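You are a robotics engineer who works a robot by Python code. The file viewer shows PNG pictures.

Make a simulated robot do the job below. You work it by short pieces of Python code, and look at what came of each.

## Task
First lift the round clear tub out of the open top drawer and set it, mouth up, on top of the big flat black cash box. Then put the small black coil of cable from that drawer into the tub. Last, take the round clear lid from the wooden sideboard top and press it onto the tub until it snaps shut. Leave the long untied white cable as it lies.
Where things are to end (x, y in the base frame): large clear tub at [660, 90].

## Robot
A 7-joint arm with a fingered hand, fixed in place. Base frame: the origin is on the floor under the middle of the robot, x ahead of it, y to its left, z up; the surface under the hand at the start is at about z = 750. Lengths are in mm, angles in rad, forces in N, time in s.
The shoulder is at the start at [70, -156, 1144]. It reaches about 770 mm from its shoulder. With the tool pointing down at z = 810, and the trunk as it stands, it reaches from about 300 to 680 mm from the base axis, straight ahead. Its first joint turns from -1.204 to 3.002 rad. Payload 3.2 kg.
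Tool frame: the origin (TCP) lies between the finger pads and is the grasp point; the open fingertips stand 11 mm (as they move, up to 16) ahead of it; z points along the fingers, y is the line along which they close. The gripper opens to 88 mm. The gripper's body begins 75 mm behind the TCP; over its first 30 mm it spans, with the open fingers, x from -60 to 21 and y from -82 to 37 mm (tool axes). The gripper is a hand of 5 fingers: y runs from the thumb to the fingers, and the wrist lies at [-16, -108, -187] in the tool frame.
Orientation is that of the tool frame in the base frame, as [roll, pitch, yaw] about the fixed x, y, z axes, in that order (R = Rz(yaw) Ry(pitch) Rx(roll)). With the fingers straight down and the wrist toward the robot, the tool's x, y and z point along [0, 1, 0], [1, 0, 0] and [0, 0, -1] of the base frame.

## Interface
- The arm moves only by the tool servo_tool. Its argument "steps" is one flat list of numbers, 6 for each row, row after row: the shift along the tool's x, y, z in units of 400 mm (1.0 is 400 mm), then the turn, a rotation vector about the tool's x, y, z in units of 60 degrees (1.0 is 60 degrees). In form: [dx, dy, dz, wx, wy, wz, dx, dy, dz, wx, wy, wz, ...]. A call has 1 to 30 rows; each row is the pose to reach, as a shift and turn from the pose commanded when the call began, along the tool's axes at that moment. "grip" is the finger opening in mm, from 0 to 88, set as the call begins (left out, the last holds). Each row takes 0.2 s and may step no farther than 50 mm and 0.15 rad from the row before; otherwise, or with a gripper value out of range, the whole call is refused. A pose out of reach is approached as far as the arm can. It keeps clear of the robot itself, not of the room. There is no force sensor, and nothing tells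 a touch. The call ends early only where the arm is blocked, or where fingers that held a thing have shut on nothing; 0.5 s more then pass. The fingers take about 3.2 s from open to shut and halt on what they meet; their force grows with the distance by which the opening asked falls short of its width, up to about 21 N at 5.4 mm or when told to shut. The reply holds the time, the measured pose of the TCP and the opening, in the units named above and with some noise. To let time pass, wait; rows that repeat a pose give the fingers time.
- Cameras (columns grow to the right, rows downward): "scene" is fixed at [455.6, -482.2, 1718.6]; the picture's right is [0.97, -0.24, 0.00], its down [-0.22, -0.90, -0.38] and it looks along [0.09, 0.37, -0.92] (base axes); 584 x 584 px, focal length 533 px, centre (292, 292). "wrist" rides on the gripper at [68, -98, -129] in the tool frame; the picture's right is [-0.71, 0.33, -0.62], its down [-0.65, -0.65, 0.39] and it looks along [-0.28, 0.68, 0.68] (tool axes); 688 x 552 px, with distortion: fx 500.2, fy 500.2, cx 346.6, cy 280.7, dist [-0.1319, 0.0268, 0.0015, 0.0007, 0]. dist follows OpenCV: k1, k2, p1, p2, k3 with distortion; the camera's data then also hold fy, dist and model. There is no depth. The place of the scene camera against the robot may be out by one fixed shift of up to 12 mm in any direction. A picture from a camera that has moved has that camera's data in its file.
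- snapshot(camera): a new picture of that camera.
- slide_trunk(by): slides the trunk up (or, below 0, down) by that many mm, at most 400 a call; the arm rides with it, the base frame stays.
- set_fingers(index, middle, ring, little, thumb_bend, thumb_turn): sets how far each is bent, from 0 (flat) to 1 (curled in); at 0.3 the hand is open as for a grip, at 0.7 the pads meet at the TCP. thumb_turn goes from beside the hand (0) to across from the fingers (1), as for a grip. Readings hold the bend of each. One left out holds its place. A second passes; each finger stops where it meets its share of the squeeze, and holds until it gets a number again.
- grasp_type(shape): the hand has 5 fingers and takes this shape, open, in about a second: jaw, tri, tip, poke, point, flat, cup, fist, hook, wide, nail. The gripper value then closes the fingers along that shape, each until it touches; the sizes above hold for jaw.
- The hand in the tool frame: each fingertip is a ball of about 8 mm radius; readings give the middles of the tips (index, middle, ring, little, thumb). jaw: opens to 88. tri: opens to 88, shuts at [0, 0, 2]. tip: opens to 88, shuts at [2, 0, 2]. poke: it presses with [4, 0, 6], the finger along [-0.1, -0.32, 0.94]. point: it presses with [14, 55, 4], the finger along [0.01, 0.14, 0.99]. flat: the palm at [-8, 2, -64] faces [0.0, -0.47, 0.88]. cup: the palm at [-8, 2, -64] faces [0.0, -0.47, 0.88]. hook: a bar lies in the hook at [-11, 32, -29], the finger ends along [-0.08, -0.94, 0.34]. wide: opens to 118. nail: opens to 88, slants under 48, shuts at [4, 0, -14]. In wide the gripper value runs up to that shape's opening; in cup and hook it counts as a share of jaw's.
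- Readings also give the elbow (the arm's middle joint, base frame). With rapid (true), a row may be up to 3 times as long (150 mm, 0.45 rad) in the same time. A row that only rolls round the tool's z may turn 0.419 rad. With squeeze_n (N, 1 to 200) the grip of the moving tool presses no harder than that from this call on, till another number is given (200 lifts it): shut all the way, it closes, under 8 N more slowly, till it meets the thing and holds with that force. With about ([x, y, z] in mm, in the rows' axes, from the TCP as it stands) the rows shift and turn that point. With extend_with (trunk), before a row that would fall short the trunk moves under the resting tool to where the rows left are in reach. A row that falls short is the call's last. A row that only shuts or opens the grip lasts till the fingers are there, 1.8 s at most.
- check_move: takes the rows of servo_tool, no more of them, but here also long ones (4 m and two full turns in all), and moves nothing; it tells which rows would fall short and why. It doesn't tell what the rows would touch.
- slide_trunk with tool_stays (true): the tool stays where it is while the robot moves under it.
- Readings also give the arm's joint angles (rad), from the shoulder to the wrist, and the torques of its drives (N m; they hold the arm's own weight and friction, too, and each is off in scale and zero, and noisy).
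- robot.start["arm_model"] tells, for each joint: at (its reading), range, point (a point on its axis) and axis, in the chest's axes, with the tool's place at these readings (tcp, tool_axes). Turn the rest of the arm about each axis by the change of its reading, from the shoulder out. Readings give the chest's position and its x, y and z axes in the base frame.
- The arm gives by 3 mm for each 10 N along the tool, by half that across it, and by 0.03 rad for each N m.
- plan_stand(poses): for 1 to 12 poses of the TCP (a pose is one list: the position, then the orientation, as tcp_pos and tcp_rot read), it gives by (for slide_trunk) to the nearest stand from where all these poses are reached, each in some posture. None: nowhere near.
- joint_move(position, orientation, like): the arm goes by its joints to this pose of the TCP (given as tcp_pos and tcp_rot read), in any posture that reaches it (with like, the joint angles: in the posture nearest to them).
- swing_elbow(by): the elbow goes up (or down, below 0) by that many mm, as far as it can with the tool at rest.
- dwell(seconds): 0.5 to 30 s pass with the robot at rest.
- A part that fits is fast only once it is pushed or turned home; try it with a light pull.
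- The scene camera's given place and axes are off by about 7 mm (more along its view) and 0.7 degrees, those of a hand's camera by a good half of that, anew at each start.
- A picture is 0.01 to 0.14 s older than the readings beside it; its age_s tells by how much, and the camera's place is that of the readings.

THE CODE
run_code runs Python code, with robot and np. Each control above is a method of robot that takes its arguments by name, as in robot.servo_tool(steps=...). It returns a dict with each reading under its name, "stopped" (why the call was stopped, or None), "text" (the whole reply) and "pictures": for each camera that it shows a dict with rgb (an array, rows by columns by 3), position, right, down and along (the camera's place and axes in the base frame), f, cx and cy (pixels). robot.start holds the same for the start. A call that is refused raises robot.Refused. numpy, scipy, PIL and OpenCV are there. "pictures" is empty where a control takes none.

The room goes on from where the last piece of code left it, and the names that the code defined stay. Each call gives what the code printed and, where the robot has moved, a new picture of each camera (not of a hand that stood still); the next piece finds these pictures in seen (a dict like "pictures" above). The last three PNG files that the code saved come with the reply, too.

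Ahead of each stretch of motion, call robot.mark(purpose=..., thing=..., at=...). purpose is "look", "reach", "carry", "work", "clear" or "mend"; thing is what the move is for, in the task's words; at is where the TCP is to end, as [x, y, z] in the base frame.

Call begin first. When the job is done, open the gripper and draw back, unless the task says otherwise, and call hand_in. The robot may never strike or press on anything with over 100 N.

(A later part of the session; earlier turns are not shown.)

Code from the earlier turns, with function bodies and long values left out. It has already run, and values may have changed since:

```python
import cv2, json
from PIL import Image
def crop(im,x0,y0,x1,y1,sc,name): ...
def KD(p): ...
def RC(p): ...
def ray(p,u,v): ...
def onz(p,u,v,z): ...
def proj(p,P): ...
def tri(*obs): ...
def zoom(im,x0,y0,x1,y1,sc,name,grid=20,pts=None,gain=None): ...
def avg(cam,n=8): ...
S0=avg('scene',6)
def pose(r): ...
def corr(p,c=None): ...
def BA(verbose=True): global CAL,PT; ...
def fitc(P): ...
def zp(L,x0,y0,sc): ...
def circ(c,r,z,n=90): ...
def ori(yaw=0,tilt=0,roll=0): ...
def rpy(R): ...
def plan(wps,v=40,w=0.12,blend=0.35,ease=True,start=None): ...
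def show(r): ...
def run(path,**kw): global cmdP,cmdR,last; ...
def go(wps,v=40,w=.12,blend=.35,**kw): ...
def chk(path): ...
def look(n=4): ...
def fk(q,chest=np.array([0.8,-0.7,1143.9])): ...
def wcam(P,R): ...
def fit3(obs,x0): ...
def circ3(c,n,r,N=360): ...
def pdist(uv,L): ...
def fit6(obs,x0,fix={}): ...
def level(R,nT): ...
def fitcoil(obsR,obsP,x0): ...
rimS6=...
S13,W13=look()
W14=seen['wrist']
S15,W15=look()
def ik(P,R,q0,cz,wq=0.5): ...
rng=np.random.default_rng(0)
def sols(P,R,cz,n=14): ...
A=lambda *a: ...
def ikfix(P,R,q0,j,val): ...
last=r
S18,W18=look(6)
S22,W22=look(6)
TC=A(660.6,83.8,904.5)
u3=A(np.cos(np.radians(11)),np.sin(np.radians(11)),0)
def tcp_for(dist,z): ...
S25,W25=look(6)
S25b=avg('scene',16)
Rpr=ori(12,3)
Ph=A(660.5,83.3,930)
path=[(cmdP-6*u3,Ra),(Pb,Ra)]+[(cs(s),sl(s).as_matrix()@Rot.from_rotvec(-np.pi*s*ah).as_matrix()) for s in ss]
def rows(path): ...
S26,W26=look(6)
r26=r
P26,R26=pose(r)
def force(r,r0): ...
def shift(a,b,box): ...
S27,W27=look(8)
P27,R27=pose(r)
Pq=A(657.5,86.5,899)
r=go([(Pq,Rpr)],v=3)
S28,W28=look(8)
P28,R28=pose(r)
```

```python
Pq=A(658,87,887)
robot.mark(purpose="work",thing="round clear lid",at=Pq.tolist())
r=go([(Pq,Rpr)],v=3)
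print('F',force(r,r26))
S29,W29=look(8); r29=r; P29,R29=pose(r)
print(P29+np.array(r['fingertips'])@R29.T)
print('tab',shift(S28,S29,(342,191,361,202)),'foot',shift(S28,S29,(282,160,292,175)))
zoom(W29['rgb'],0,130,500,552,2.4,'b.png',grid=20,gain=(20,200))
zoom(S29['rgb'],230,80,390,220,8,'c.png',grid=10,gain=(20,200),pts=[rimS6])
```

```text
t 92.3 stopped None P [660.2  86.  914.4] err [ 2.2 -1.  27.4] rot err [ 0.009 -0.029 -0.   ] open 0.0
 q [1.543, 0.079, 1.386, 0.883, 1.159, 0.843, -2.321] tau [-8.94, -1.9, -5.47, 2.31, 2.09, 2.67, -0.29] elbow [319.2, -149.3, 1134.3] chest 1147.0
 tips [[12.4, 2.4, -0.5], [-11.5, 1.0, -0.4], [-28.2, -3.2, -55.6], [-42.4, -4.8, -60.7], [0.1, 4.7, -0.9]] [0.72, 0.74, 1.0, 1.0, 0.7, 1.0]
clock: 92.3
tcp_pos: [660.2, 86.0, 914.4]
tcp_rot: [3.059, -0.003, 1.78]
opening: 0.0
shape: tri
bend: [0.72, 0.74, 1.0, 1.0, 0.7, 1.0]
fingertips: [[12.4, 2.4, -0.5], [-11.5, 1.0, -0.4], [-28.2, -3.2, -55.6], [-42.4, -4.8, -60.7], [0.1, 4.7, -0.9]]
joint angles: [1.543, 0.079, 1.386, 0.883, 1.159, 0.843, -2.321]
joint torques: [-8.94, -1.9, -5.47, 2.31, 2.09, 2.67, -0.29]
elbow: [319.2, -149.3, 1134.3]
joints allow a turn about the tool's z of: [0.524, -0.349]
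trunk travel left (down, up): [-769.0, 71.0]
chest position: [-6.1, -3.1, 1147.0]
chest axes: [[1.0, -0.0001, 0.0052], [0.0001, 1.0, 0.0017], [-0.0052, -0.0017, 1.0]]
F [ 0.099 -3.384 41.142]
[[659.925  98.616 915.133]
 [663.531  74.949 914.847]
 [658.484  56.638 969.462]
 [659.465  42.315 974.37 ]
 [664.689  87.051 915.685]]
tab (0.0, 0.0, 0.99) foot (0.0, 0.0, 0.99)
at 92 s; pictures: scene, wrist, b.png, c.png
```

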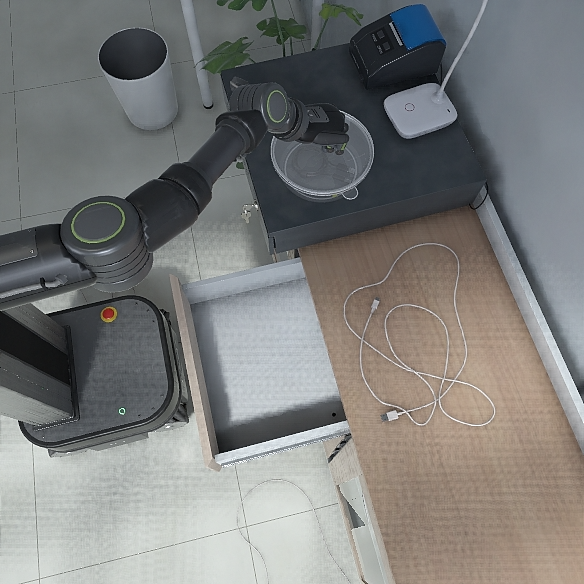

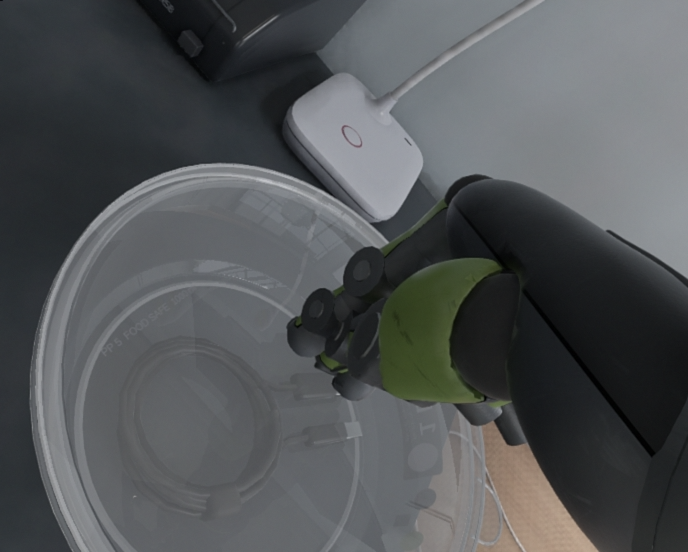

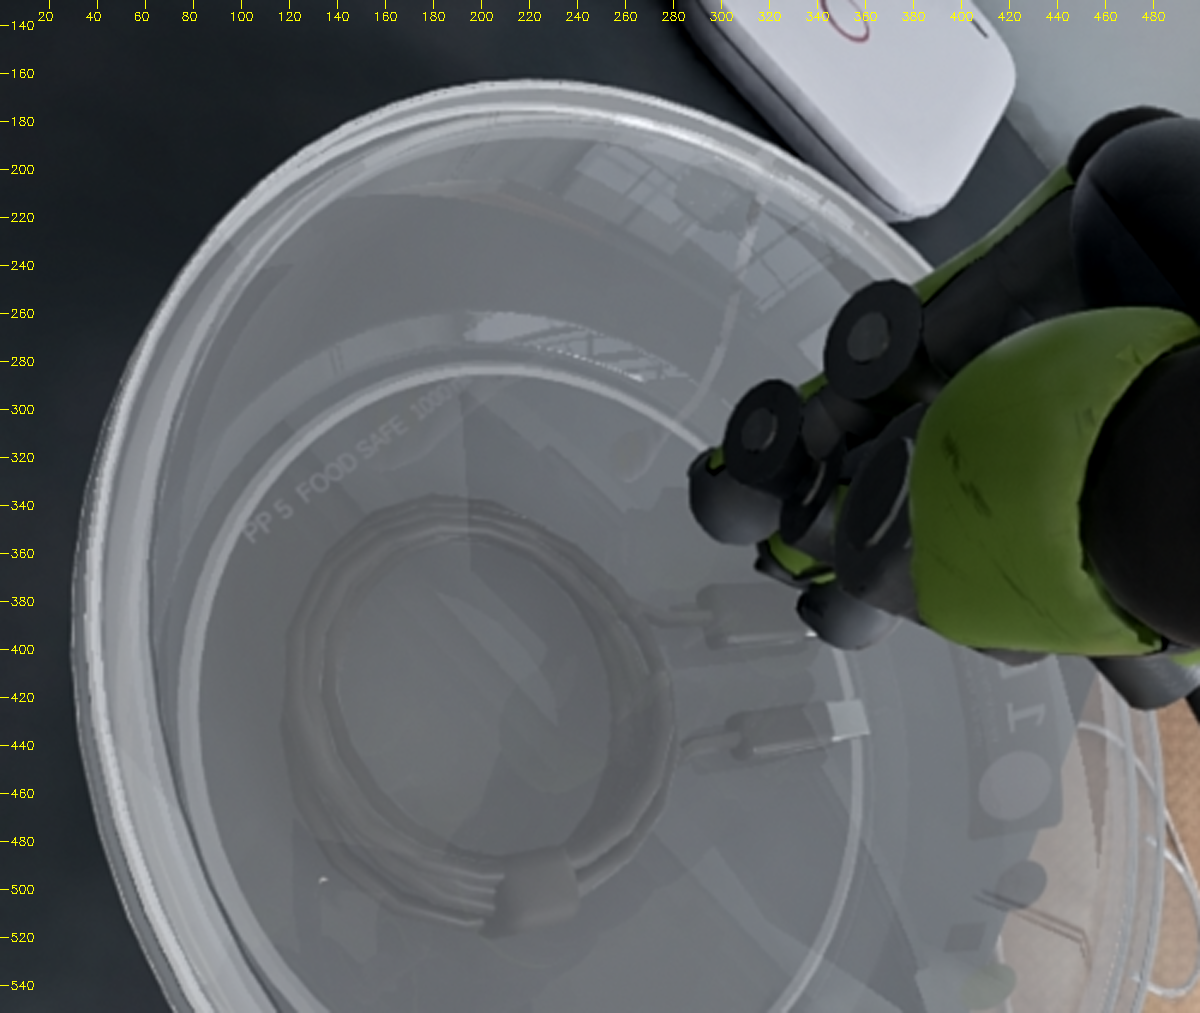

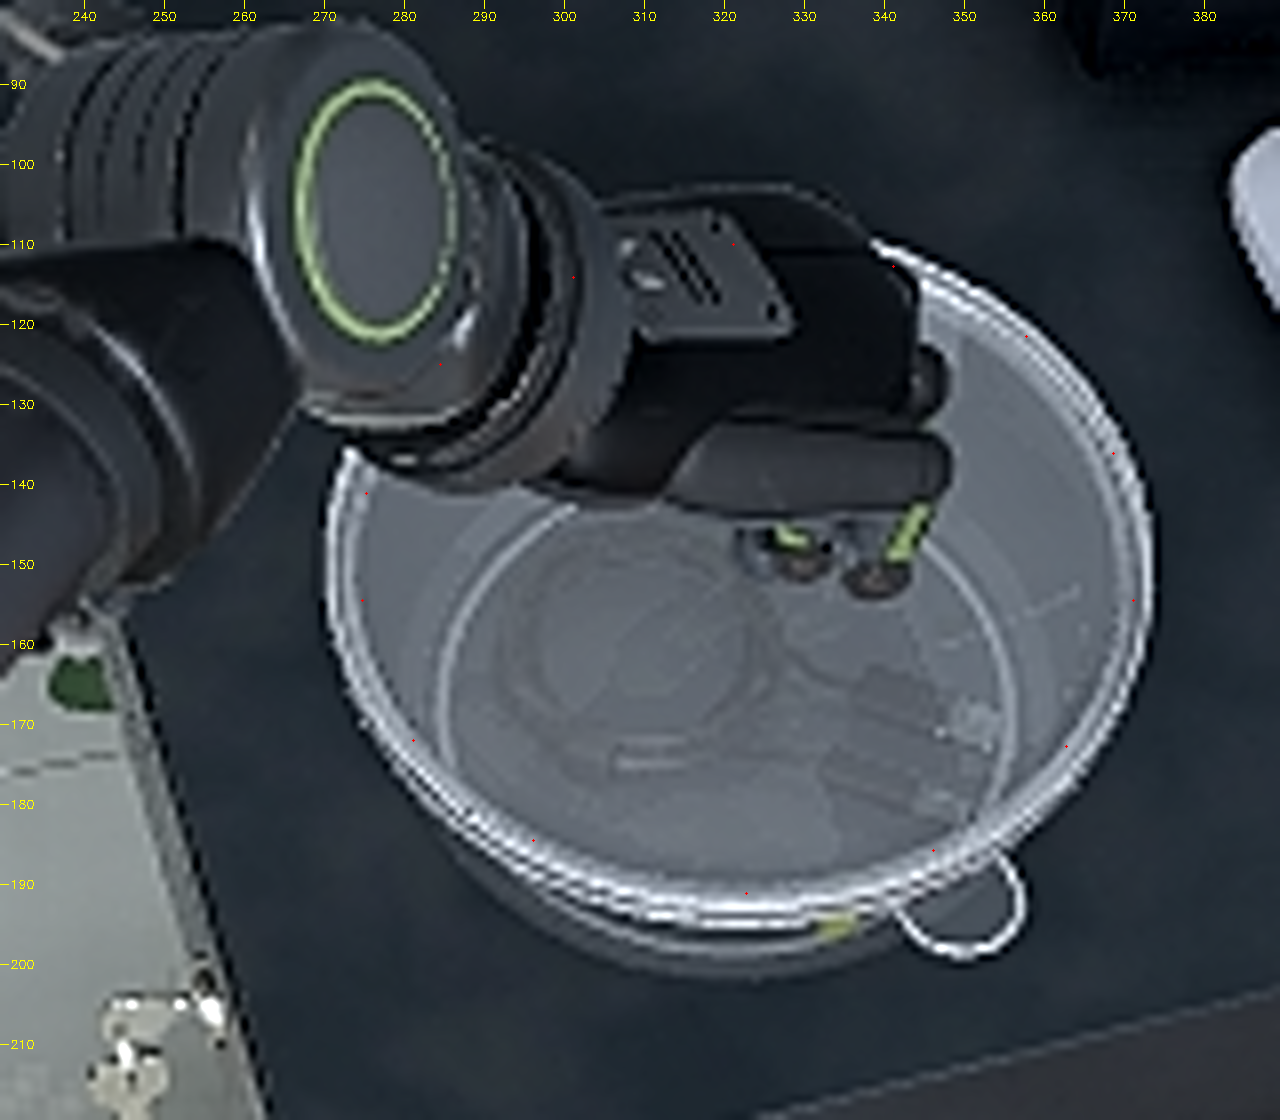

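```python
cmdP,cmdR=Pq.copy(),Rpr.copy()
def run(path,**kw):
    global cmdP,cmdR,last
    for i in range(0,len(path),30):
        seg=path[i:i+30]
        r=robot.servo_tool(steps=rows(seg),**kw); last=r
        cmdP,cmdR=seg[-1][0].copy(),seg[-1][1].copy()
        show(r)
        if r['stopped']:
            print(r['text']); cmdP,cmdR=pose(r); break
    return r
from scipy.ndimage import map_coordinates, gaussian_filter
from scipy.optimize import minimize
def gray(p): return cv2.cvtColor(p['rgb'].astype(np.float32),cv2.COLOR_RGB2GRAY)
def handmask():
    m=np.ones((552,688),np.uint8)
    cv2.fillPoly(m,[np.array([(275,320),(310,265),(360,225),(450,165),(688,165),(688,552),(540,552),(490,440),(370,425),(290,410)])],0); return m
HM=handmask()
def ridgefit(p,x0,free,mask=HM,sg=1.2):
    g=gray(p); g=gaussian_filter(g,sg)-gaussian_filter(g,3*sg); pc=corr(p); x0=np.array(x0,float)
    uv=proj(pc,circ3(x0[:3],[x0[3],x0[4],1],x0[5],720))
    ok=(uv[:,0]>8)&(uv[:,0]<680)&(uv[:,1]>8)&(uv[:,1]<540); ok[ok]=mask[uv[ok,1].astype(int),uv[ok,0].astype(int)]>0
    sc=np.array([1,1,1,.01,.01,1])[free]
    def full(y):
        x=x0.copy();x[free]+=y*sc;return x
    def f(y):
        x=full(y);uv=proj(pc,circ3(x[:3],[x[3],x[4],1],x[5],720))[ok]
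        return -map_coordinates(g,[uv[:,1],uv[:,0]],order=1).mean()
    st=sorted([rng.normal(0,1.5,len(free)) for i in range(250)],key=f)[:3]
    o=min([minimize(f,s,method='Nelder-Mead',options=dict(xatol=.01,fatol=.001)) for s in st],key=lambda o:o.fun)
    return full(o.x),-o.fun
foot={}
for nm,W,c in (('26',W26,(662,84)),('27',W27,(661,84)),('28',W28,(659,82.5)),('29',W29,(659,82.5))):
    f,s=ridgefit(W,[c[0],c[1],847.6,0,0,68.9],[0,1,2]); foot[nm]=f
    l,s2=ridgefit(W,[f[0],f[1],f[2]+60,0,0,93.3],[0,1,2,3,4])
    print(nm,f[:3],round(s,1),'lid-foot',l[:3]-f[:3],l[3:5],round(s2,1))
```

```text
26 [662.059  81.976 846.814] 9.6 lid-foot [-1.062  1.101 60.993] [0.002 0.01 ] 23.6
27 [661.251  81.185 846.107] 9.7 lid-foot [-1.31   1.299 61.17 ] [0.003 0.006] 22.9
28 [659.377  80.619 846.538] 9.8 lid-foot [-1.203  1.593 60.942] [0.    0.011] 23.3
29 [658.819  81.69  846.826] 9.5 lid-foot [-1.857  1.233 61.391] [0.002 0.006] 22.6
at 92 s; pictures: none, as the robot has not moved
```

```python
def hm_from(poly):
    m=np.ones((552,688),np.uint8); cv2.fillPoly(m,[np.array(poly)],0); return m
HM2=hm_from([(225,480),(300,420),(350,370),(315,285),(370,210),(450,165),(688,165),(688,552),(540,552),(500,450),(440,510),(330,540),(225,540)])
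f13,_=ridgefit(W13,[661.6,83.8,847.6,0,0,68.9],[0,1,2],HM2); f15,_=ridgefit(W15,[661.6,83.8,847.6,0,0,68.9],[0,1,2],HM2); f14,_=ridgefit(W14,[661.6,83.8,847.6,0,0,68.9],[0,1,2],HM2)
f22,_=ridgefit(W22,[661.6,83.8,847.6,0,0,68.9],[0,1,2],HM); f25,_=ridgefit(W25,[661.6,83.8,847.6,0,0,68.9],[0,1,2],HM2)
print(f13[:3],f14[:3],f15[:3],f22[:3],f25[:3])
def section(p,c,az,daz=5,r0=82,r1=100,z0=46,z1=68,n=None):
    g=gray(p);pc=corr(p);rs=np.arange(r0,r1,.08);zs=np.arange(z1,z0,-.08);RR,ZZ=np.meshgrid(rs,zs);acc=0
    for a in np.radians(np.linspace(az-daz,az+daz,7)):
        P=np.c_[c[0]+RR.ravel()*np.cos(a),c[1]+RR.ravel()*np.sin(a),c[2]+ZZ.ravel()]
        uv=proj(pc,P);acc=acc+map_coordinates(g,[uv[:,1],uv[:,0]],order=3).reshape(RR.shape)/7
    im=np.clip((acc-acc.min())*255/(acc.max()-acc.min()+1e-6),0,255).astype(np.uint8); im=np.ascontiguousarray(np.dstack([im]*3))
    for z in (50,55,60,65): cv2.line(im,(0,int((z1-z)/.08)),(im.shape[1],int((z1-z)/.08)),(255,0,0),1)
    for r_ in (85,90,95): cv2.line(im,(int((r_-r0)/.08),0),(int((r_-r0)/.08),im.shape[0]),(0,120,255),1)
    cv2.putText(im,str(az),(3,14),0,.5,(255,255,0),1); im[:,-2:]=0
    return im
row1=np.concatenate([section(W15,f15,a) for a in (30,100,160)]+[section(W22,f22,a) for a in (240,0)],1)
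row2=np.concatenate([section(W26,foot['26'],a) for a in (30,100,160)]+[section(W25,f25,a) for a in (240,-30)],1)
row3=np.concatenate([section(W29,foot['29'],a) for a in (30,100,160)]+[section(W14,f14,a) for a in (40,150)],1)
l18,_=ridgefit(W18,[647,-549,759.5,0,0,93.3],[0,1,2],HM2); print(l18)
row4=np.concatenate([section(W18,l18[:3]-[0,0,61],a) for a in (0,40,195,225,-45)],1)
Image.fromarray(np.concatenate([row1,row2,row3,row4],0)).save('a.png')
```

```text
[664.349  83.447 846.858] [662.526  82.535 847.076] [662.95   82.034 845.828] [664.709  85.132 848.27 ] [663.634  84.241 847.933]
[ 646.291 -547.95   759.479    0.       0.      93.3  ]
at 92 s; pictures: a.png
```

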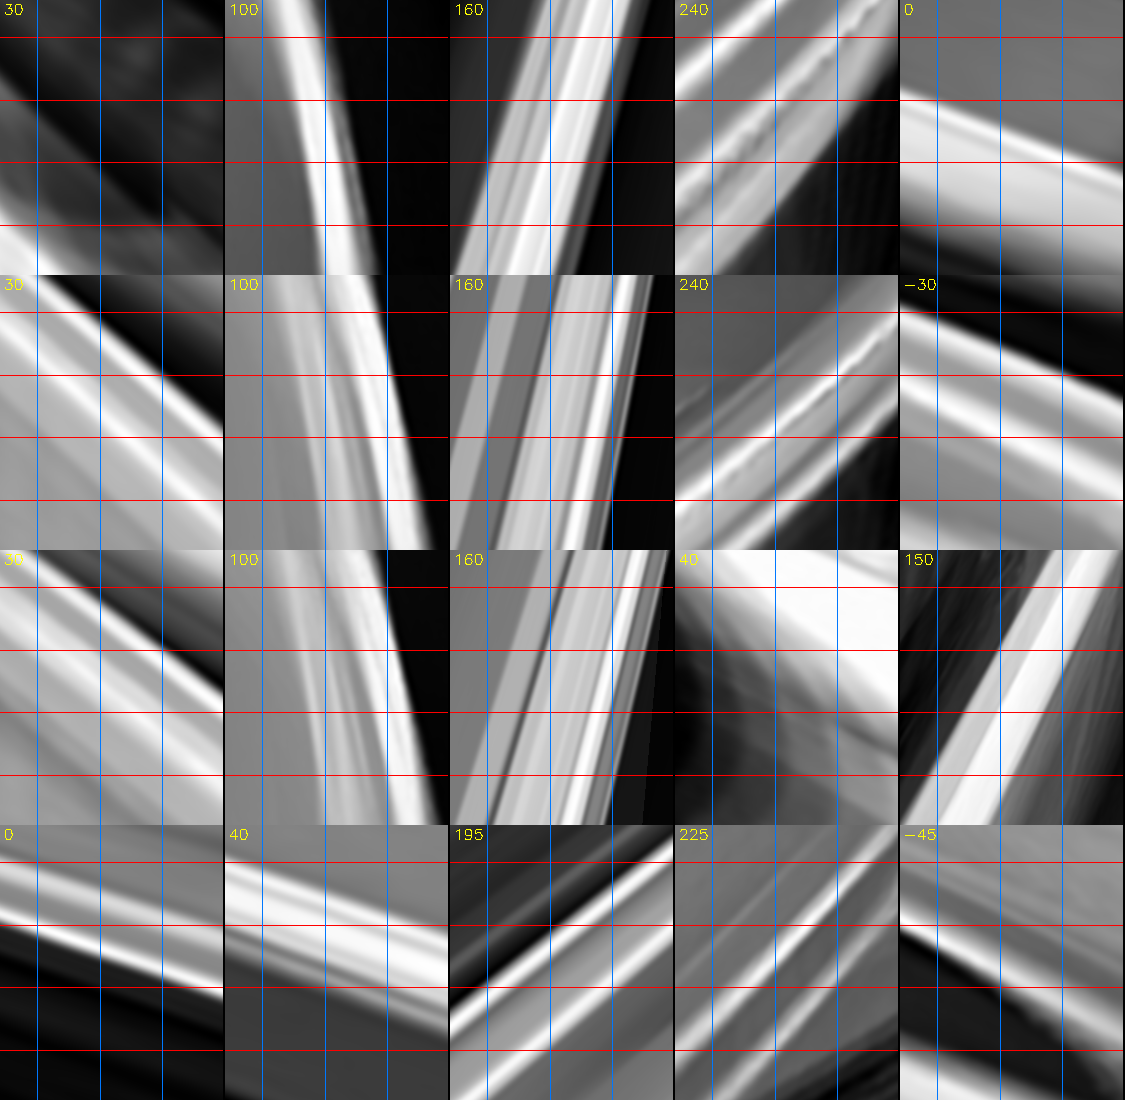

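```python
Pq=A(658,87,880.5)
robot.mark(purpose="work",thing="round clear lid",at=Pq.tolist())
r=go([(Pq,Rpr)],v=3)
print('F',force(r,r26))
S30=avg('scene',8)
print('tab',shift(S28,S30,(342,191,361,202)),'foot',shift(S28,S30,(282,160,292,175)))
TC2=A(658.3,82.3,904.5)
Rt=ori(11,55)
th=A(0,-39,2)
def tcp_th(dist,z):
    b=TC2-dist*u3; b[2]=z; return b-Rt@th
path=plan([([659,85,926],Rpr)],v=12)
path+=plan([([645,82,948],ori(12,10)),(tcp_th(112,930),ori(11,48)),(tcp_th(118,905),Rt),(tcp_th(114,889),Rt)],v=16,w=.11,start=path[-1])
for P,R in path: 
    t=P+R@th; print(P.round(),t.round(),np.linalg.norm(t[:2]-TC2[:2]).round())
chk(path)
```

```text
t 93.2 stopped None P [660.2  86.  914.3] err [ 2.2 -1.  33.8] rot err [ 0.013 -0.034  0.003] open 0.0
 q [1.539, 0.075, 1.386, 0.873, 1.157, 0.834, -2.323] tau [-14.69, -2.33, -8.03, 2.9, 2.4, 3.32, -0.37] elbow [321.5, -146.1, 1135.1] chest 1146.5
 tips [[12.4, 2.4, -0.5], [-11.5, 1.0, -0.4], [-28.2, -3.2, -55.6], [-42.4, -4.8, -60.7], [0.1, 4.7, -0.9]] [0.72, 0.74, 1.0, 1.0, 0.7, 1.0]
F [-1.696 -4.893 51.443]
tab (0.0, 0.0, 0.99) foot (0.0, -0.1, 0.98)
[658.  87. 887.] [620.  79. 883.] 38.0
[658.  86. 898.] [620.  78. 894.] 38.0
[659.  86. 910.] [621.  78. 905.] 38.0
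[659.  85. 921.] [621.  77. 917.] 38.0
[659.  85. 926.] [621.  77. 922.] 38.0
[655.  84. 933.] [617.  76. 927.] 42.0
[646.  82. 944.] [609.  74. 936.] 50.0
[636.  80. 950.] [599.  72. 938.] 60.0
[624.  77. 952.] [589.  70. 937.] 71.0
[612.  75. 955.] [579.  68. 935.] 81.0
[600.  72. 957.] [569.  66. 934.] 91.0
[588.  69. 959.] [559.  63. 933.] 101.0
[576.  67. 961.] [550.  61. 933.] 110.0
[568.  65. 957.] [545.  60. 926.] 116.0
[565.  64. 943.] [543.  60. 911.] 117.0
[565.  64. 929.] [545.  60. 896.] 116.0
[567.  65. 922.] [546.  61. 889.] 114.0
every row is in reach
fingertips at the last pose, as now bent (base frame): [[565.0, 77.0, 924.0], [569.0, 54.0, 923.0], [526.0, 28.0, 951.0], [524.0, 14.0, 952.0], [568.0, 65.0, 927.0]]
at 93 s; pictures: scene, wrist
```

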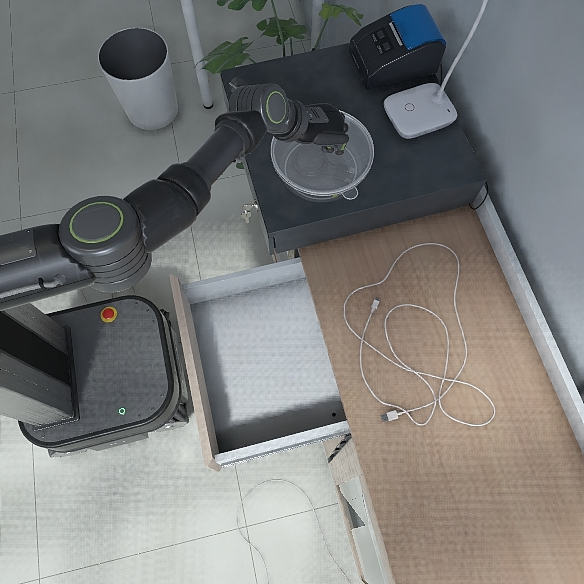

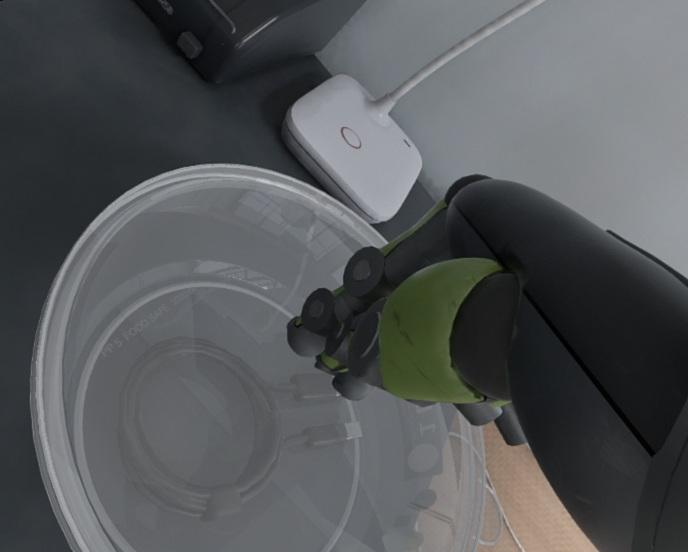

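```python
robot.mark(purpose="clear",thing="round clear lid",at=[659,85,932])
r=go([([659,85,932],Rpr)],v=12)
robot.mark(purpose="reach",thing="round clear lid",at=tcp_th(112,889).tolist())
r=go([([640,81,950],ori(12,13)),(tcp_th(112,930),ori(11,48)),(tcp_th(118,905),Rt),(tcp_th(112,889),Rt)],v=16,w=.11,grip=60)
S31,W31=look(8); r31=r; P31,R31=pose(r)
tp=P31+np.array(r['fingertips'])@R31.T; print(tp)
print('tab',shift(S28,S31,(342,191,361,202)),'foot',shift(S28,S31,(345,150,360,178)))
zoom(W31['rgb'],100,200,500,552,3,'b.png',grid=20,gain=(20,200))
zoom(S31['rgb'],230,80,390,220,8,'c.png',grid=10,gain=(20,200),pts=[proj(corr(S31),tp)])
```

```text
t 94.9 stopped None P [659.8  85.1 931.2] err [ 0.8  0.1 -0.8] rot err [0.    0.003 0.001] open 0.0
 q [1.593, 0.103, 1.4, 0.923, 1.213, 0.906, -2.346] tau [15.79, 0.53, 4.98, -0.81, -0.47, -0.57, 0.06] elbow [321.1, -155.4, 1150.3] chest 1145.8
 tips [[12.1, 4.1, -0.3], [-9.1, 0.5, 0.1], [-27.9, -2.0, -56.7], [-43.5, -4.7, -59.8], [2.4, 4.8, -2.4]] [0.71, 0.73, 1.0, 1.0, 0.7, 1.0]
t 97.5 stopped None P [569.2  65.1 922.2] err [0.492 0.215 0.106] rot err [-0.003 -0.003 -0.001] open 61.8
 q [1.388, 0.478, 1.11, 1.791, -0.504, 1.295, -1.059] tau [11.74, -0.51, 6.14, 0.82, -0.94, 0.57, 0.03] elbow [296.9, -246.9, 1088.9] chest 1144.1
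 tips [[9.6, 36.7, 1.7], [-8.2, 37.6, 4.1], [-28.7, -4.1, -46.6], [-42.7, -5.5, -52.9], [-0.2, -38.5, 2.7]] [0.43, 0.42, 0.95, 0.96, 0.4, 0.99]
[[589.311  78.89  951.309]
 [595.133  61.884 950.747]
 [534.79   29.302 945.577]
 [531.587  14.432 948.084]
 [549.841  61.014 889.062]]
tab (0.0, 0.2, 0.94) foot (0.0, 0.1, 0.95)
at 98 s; pictures: scene, wrist, b.png, c.png
```

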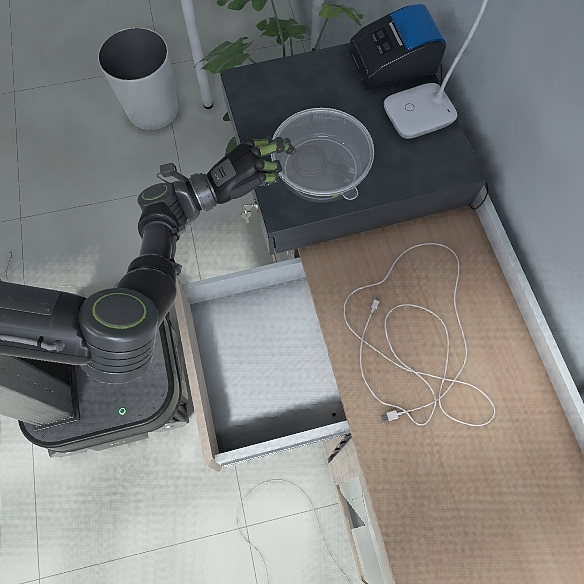

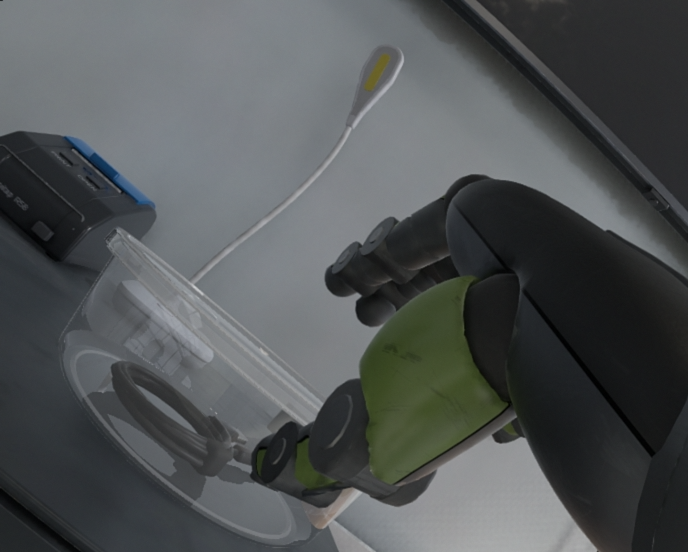

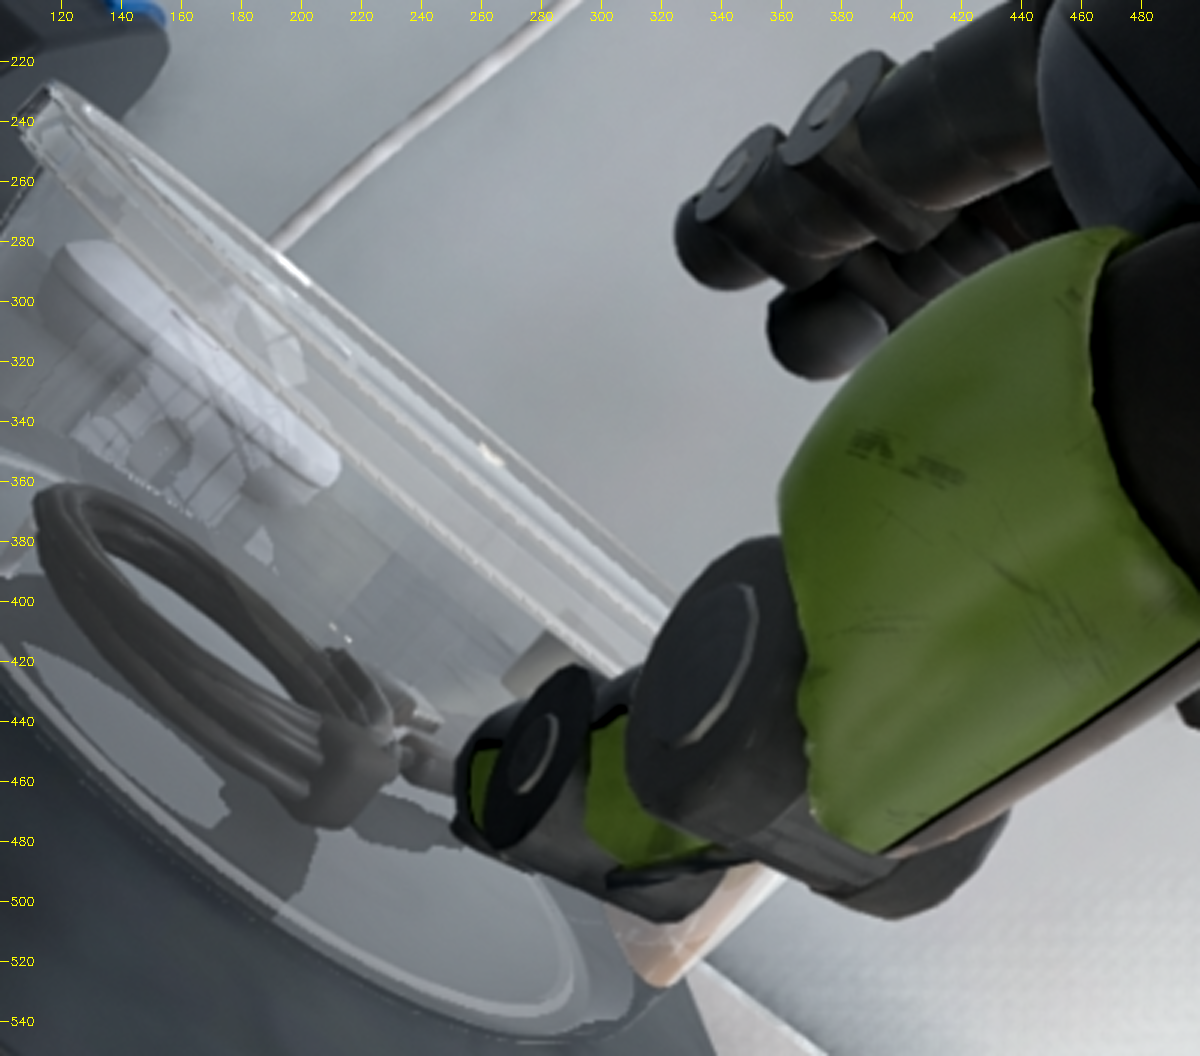

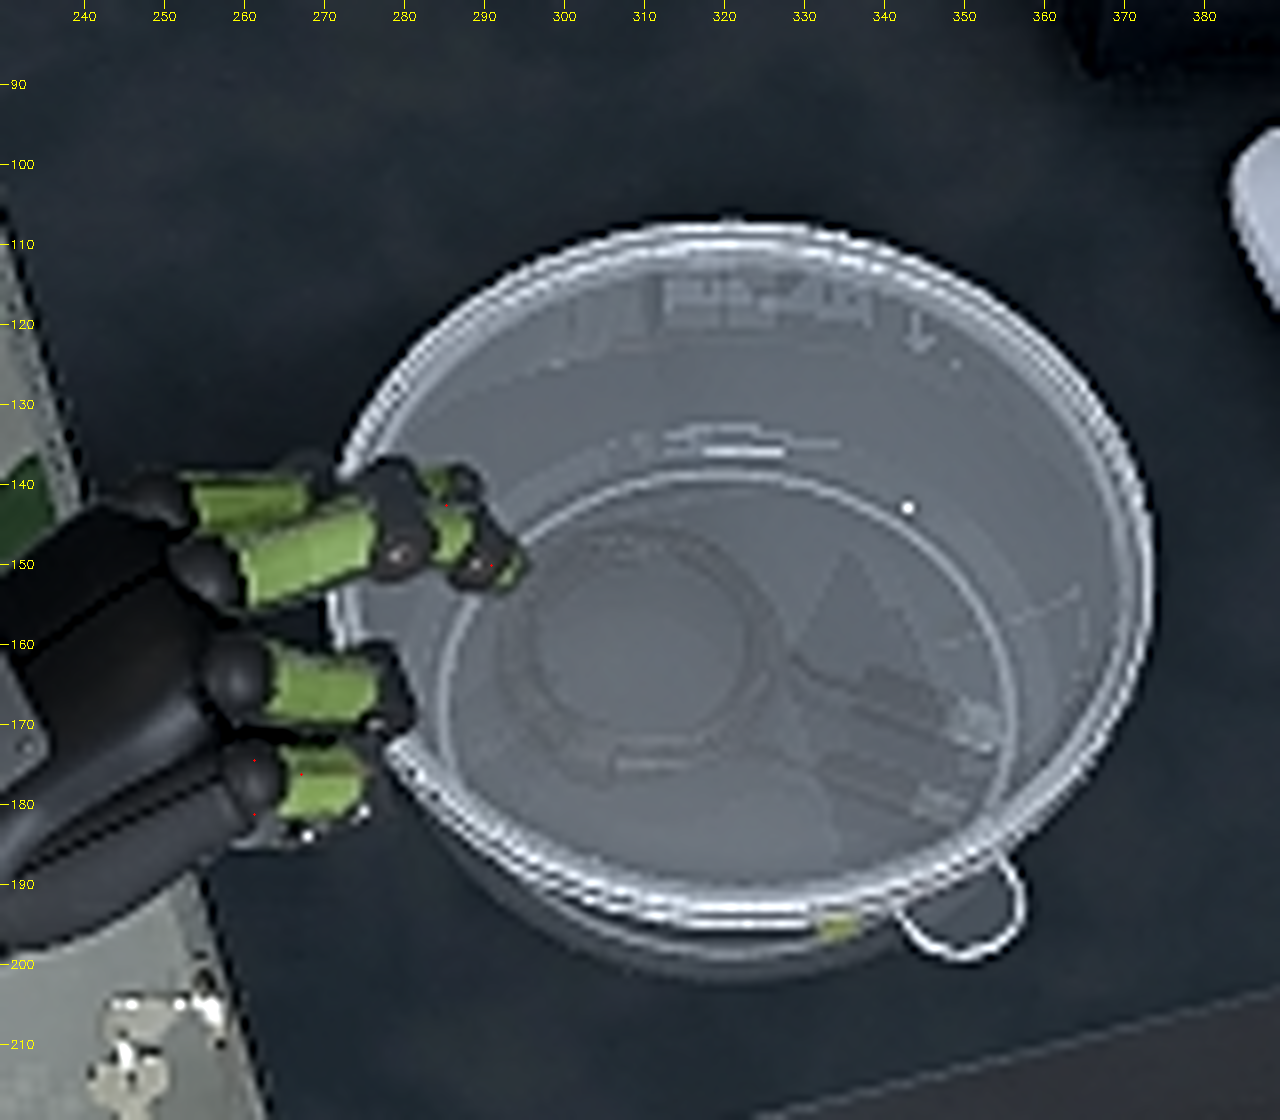

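```python
th=np.array(r31['fingertips'][4])
robot.mark(purpose="work",thing="round clear lid",at=tcp_th(94.5,901).tolist())
r=go([(tcp_th(97,887),Rt),(tcp_th(96.5,893),Rt),(tcp_th(94.5,901),Rt)],v=4,blend=.15)
S32,W32=look(8); r32=r; P32,R32=pose(r)
tp=P32+np.array(r['fingertips'])@R32.T; print(tp)
print('tab',shift(S31,S32,(342,191,361,202)),'foot far',shift(S31,S32,(345,150,360,178)),'foot near',shift(S31,S32,(284,156,294,180)))
zoom(W32['rgb'],40,200,440,552,3,'b.png',grid=20,gain=(20,200))
zoom(W31['rgb'],40,200,440,552,3,'a.png',grid=20,gain=(20,200))
zoom(S32['rgb'],230,80,390,220,8,'c.png',grid=10,gain=(20,200))
```

```text
t 99.6 stopped None P [586.4  68.4 934.2] err [1.396 0.144 0.114] rot err [-0.004 -0.001 -0.002] open 60.4
 q [1.417, 0.463, 1.127, 1.749, -0.464, 1.246, -1.063] tau [12.93, -0.65, 6.41, 0.4, -0.91, 0.6, -0.03] elbow [299.3, -240.8, 1094.6] chest 1144.1
 tips [[9.6, 36.7, 1.7], [-8.2, 37.6, 4.1], [-28.7, -4.1, -46.6], [-42.7, -5.5, -52.9], [-0.2, -39.6, 2.4]] [0.43, 0.42, 0.95, 0.96, 0.44, 0.99]
[[606.582  82.18  963.264]
 [612.386  65.168 962.698]
 [552.     32.645 957.658]
 [548.787  17.78  960.177]
 [566.112  64.152 900.372]]
tab (2.0, -2.0, 0.94) foot far (0.0, 0.1, 0.82) foot near (4.0, -0.7, 0.32)
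at 100 s; pictures: scene, wrist, b.png, a.png, c.png
```

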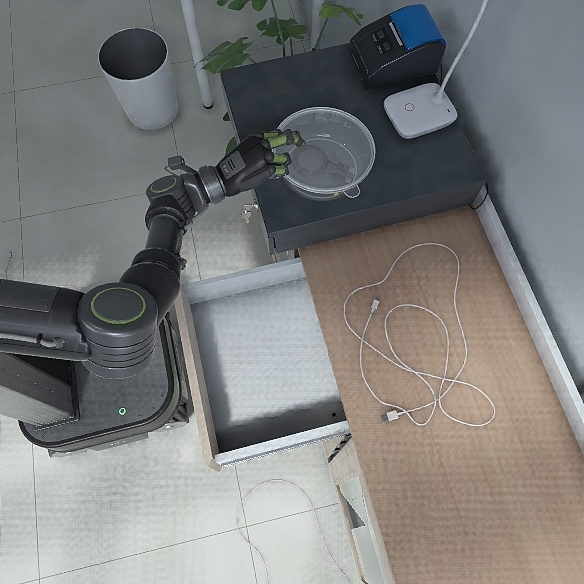

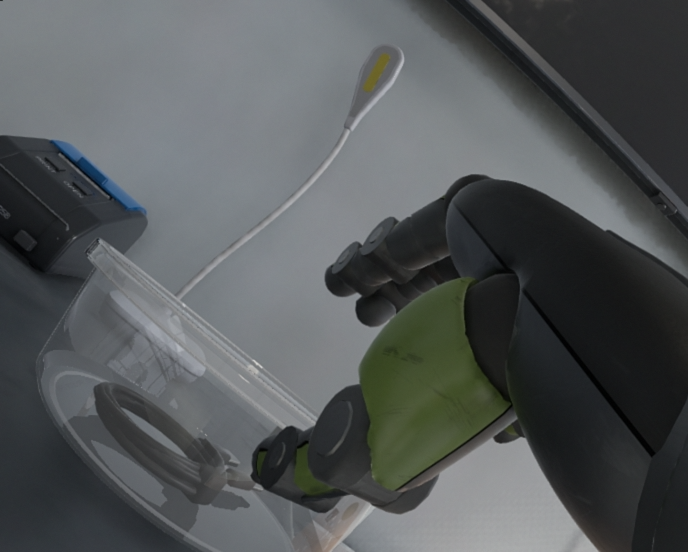

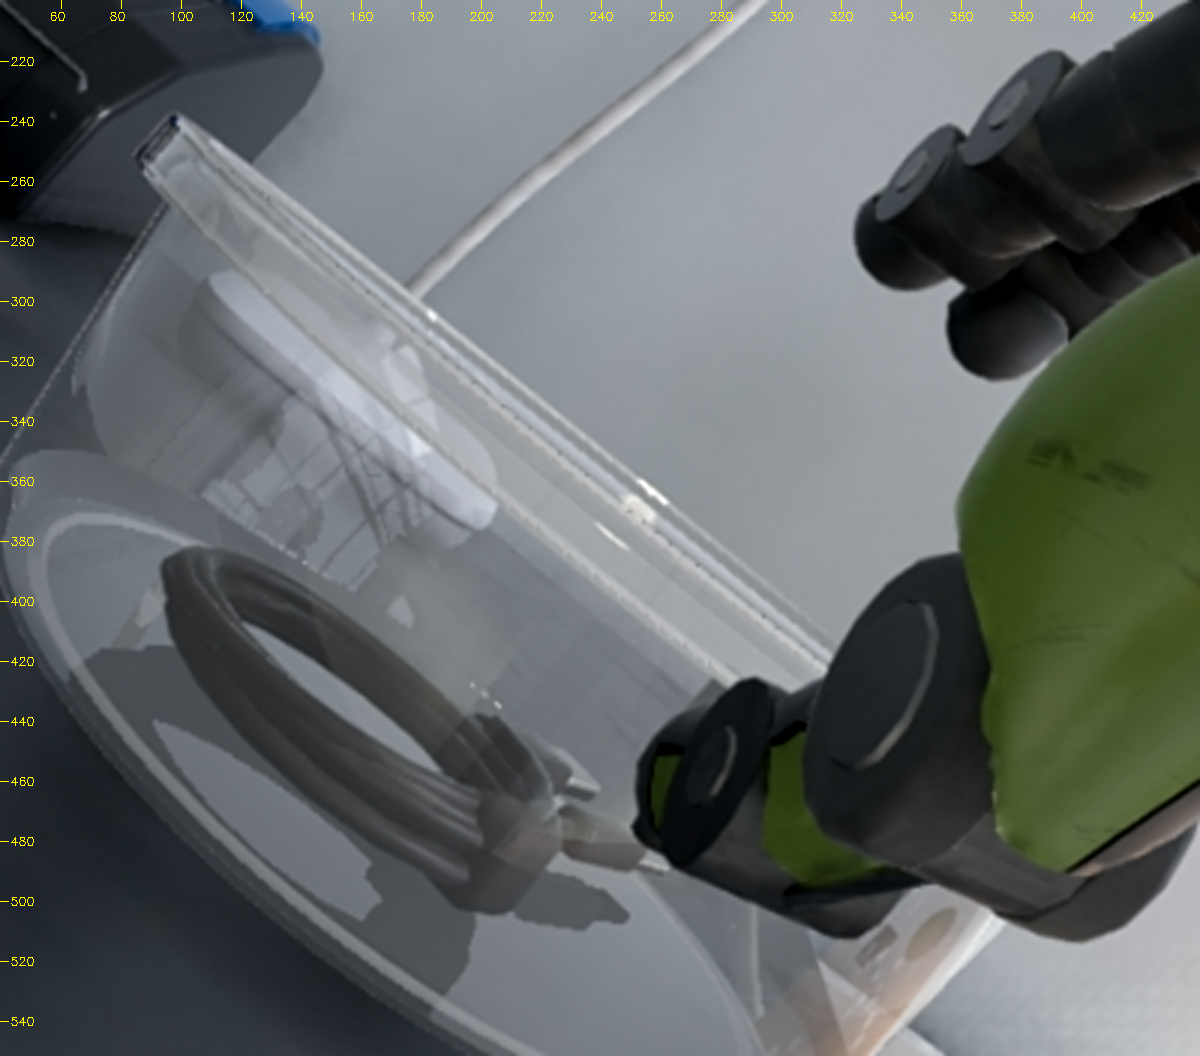

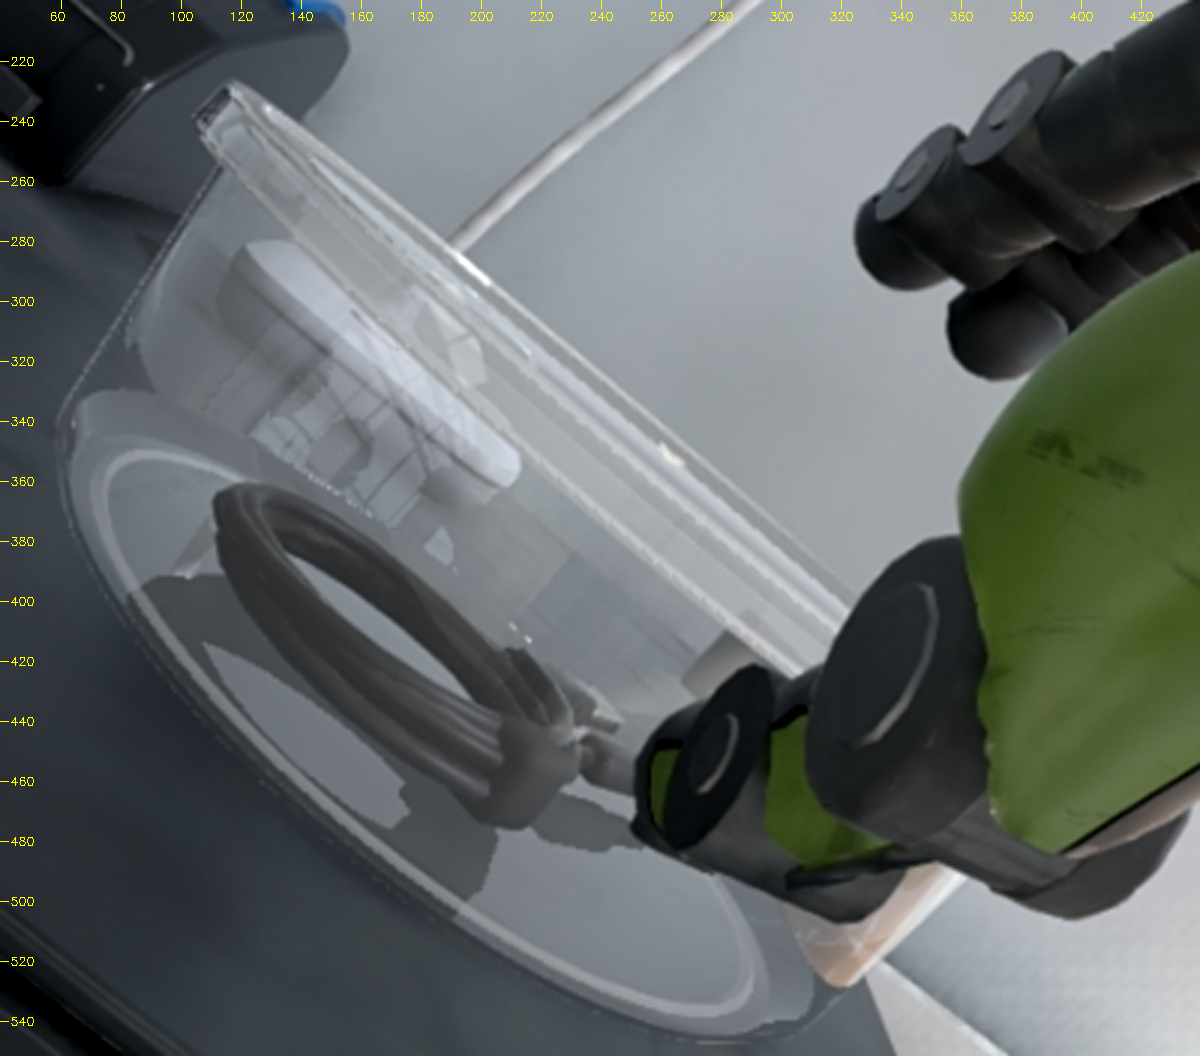

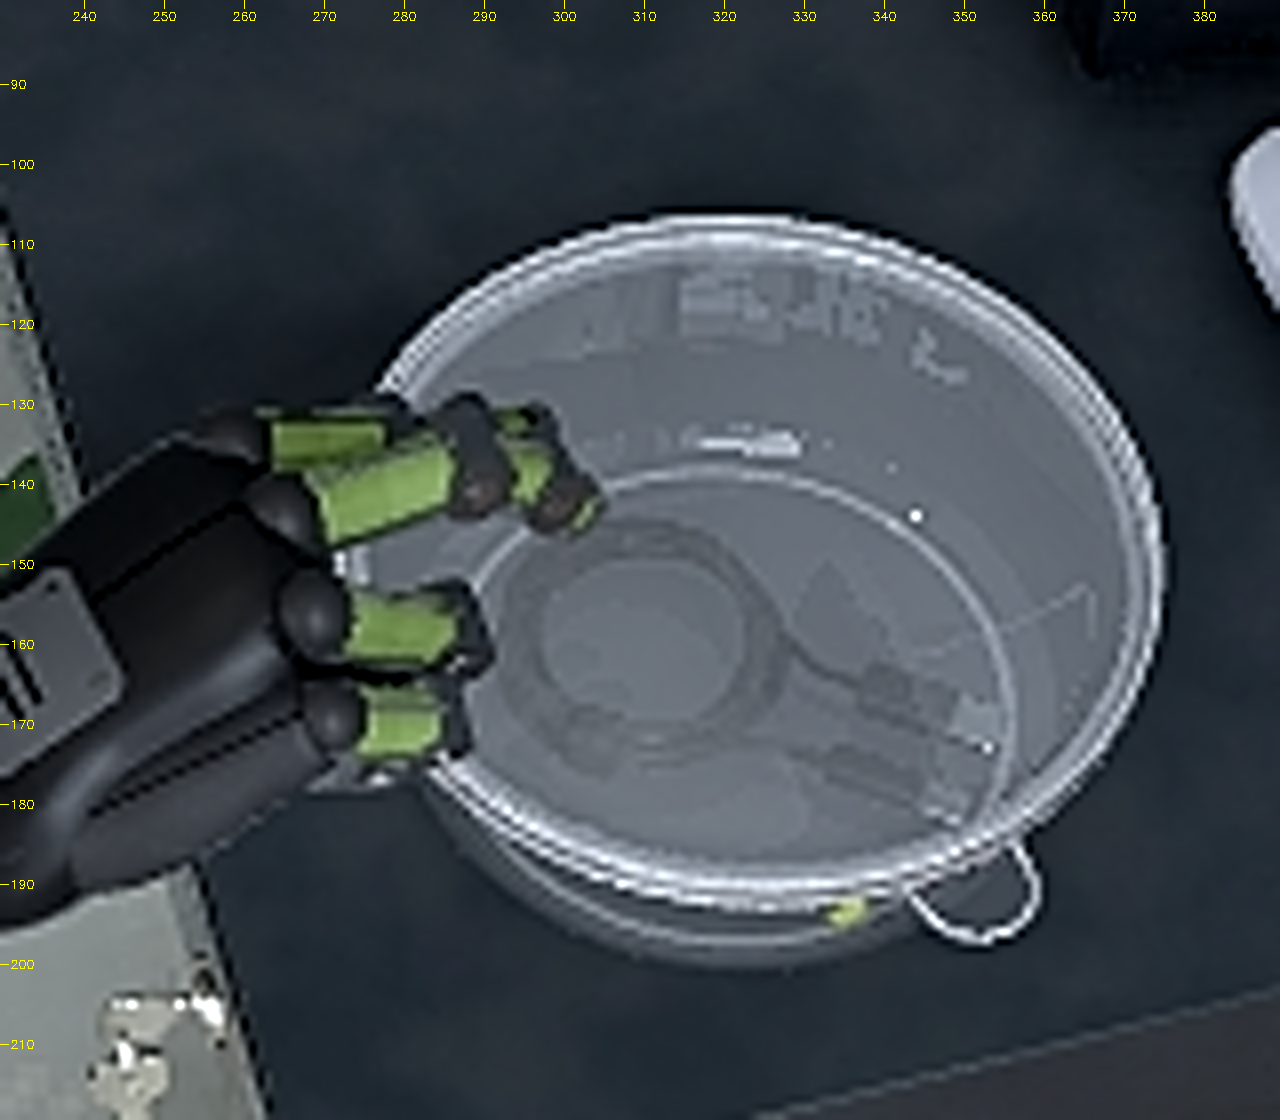

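```python
SM=np.ones((584,688),np.uint8); SM[125:185,230:307]=0
for nm,S in (('rest',S31),('pull',S32)):
    f,_=ridgefit(S,[659,82,847.6+(3 if nm=='pull' else 0),0.03*(nm=='pull'),0,68.9],[0,1,3,4],SM,0.7)
    l,_=ridgefit(S,[659+2*(nm=='pull'),82,908+(3 if nm=='pull' else 0),0.03*(nm=='pull'),0,93.3],[0,1,3,4],SM,0.7)
    print(nm,f,l)
robot.mark(purpose="clear",thing="round clear lid",at=[490,20,1010])
r=go([(tcp_th(96.5,893),Rt),(tcp_th(97.5,886),Rt),(tcp_th(110,885),Rt)],v=4.5,blend=.15)
r=go([(tcp_th(140,895),Rt),([490,20,1010],ori(11,40))],v=25,grip=88)
S33,W33=look(10)
SM[:]=1
f,_=ridgefit(S33,[659,82,847.6,0,0,68.9],[0,1],SM,0.7); print('tub',f)
print('tab',shift(S31,S33,(342,191,361,202)),'foot',shift(S31,S33,(345,150,360,178)))
print('cable',shift(S0,S33,(335,235,500,432)),'lamp',shift(S0,S33,(380,80,460,140)),'drawer',shift(S0,S33,(195,420,240,475)))
zoom(S33['rgb'],230,80,390,220,8,'c.png',grid=10,gain=(20,200))
```

```text
rest [658.268  81.857 847.6    -0.001   0.007  68.9  ] [658.339  81.274 908.      0.002  -0.002  93.3  ]
pull [657.822  82.03  850.6     0.037   0.03   68.9  ] [661.031  82.447 911.      0.051   0.017  93.3  ]
t 101.6 stopped None P [571.5  64.5 917. ] err [ 1.711 -0.799 -1.086] rot err [-0.003 -0.     0.   ] open 61.4
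 q [1.375, 0.478, 1.115, 1.778, -0.511, 1.288, -1.058] tau [12.88, 0.03, 5.9, 0.84, -0.96, 0.57, -0.01] elbow [297.1, -250.1, 1084.1] chest 1142.4
 tips [[9.6, 36.7, 1.7], [-8.2, 37.6, 4.1], [-28.7, -4.1, -46.6], [-42.7, -5.5, -52.9], [-0.3, -38.5, 2.4]] [0.43, 0.42, 0.95, 0.96, 0.41, 0.99]
t 103.6 stopped None P [ 490.9   19.4 1010.3] err [ 0.9 -0.6  0.3] rot err [ 0.006 -0.003  0.   ] open 88.0
 q [1.663, 0.862, 1.251, 2.382, 0.035, 1.293, -1.403] tau [9.24, -0.71, 5.76, -0.26, -1.18, 0.22, 0.08] elbow [250.7, -325.3, 1152.4] chest 1145.3
 tips [[9.6, 48.4, -1.5], [-8.5, 50.4, 4.2], [-28.7, -4.1, -46.6], [-42.7, -5.5, -52.9], [-0.4, -53.0, 2.3]] [0.31, 0.3, 0.95, 0.96, 0.3, 0.98]
tub [659.172  81.791 847.6     0.      0.     68.9  ]
tab (0.7, -0.1, 0.93) foot (0.4, -0.2, 0.9)
cable (0.0, 0.0, 1.0) lamp (0.0, 0.0, 1.0) drawer (0.7, -0.1, 0.99)
at 104 s; pictures: scene, wrist, c.png
```

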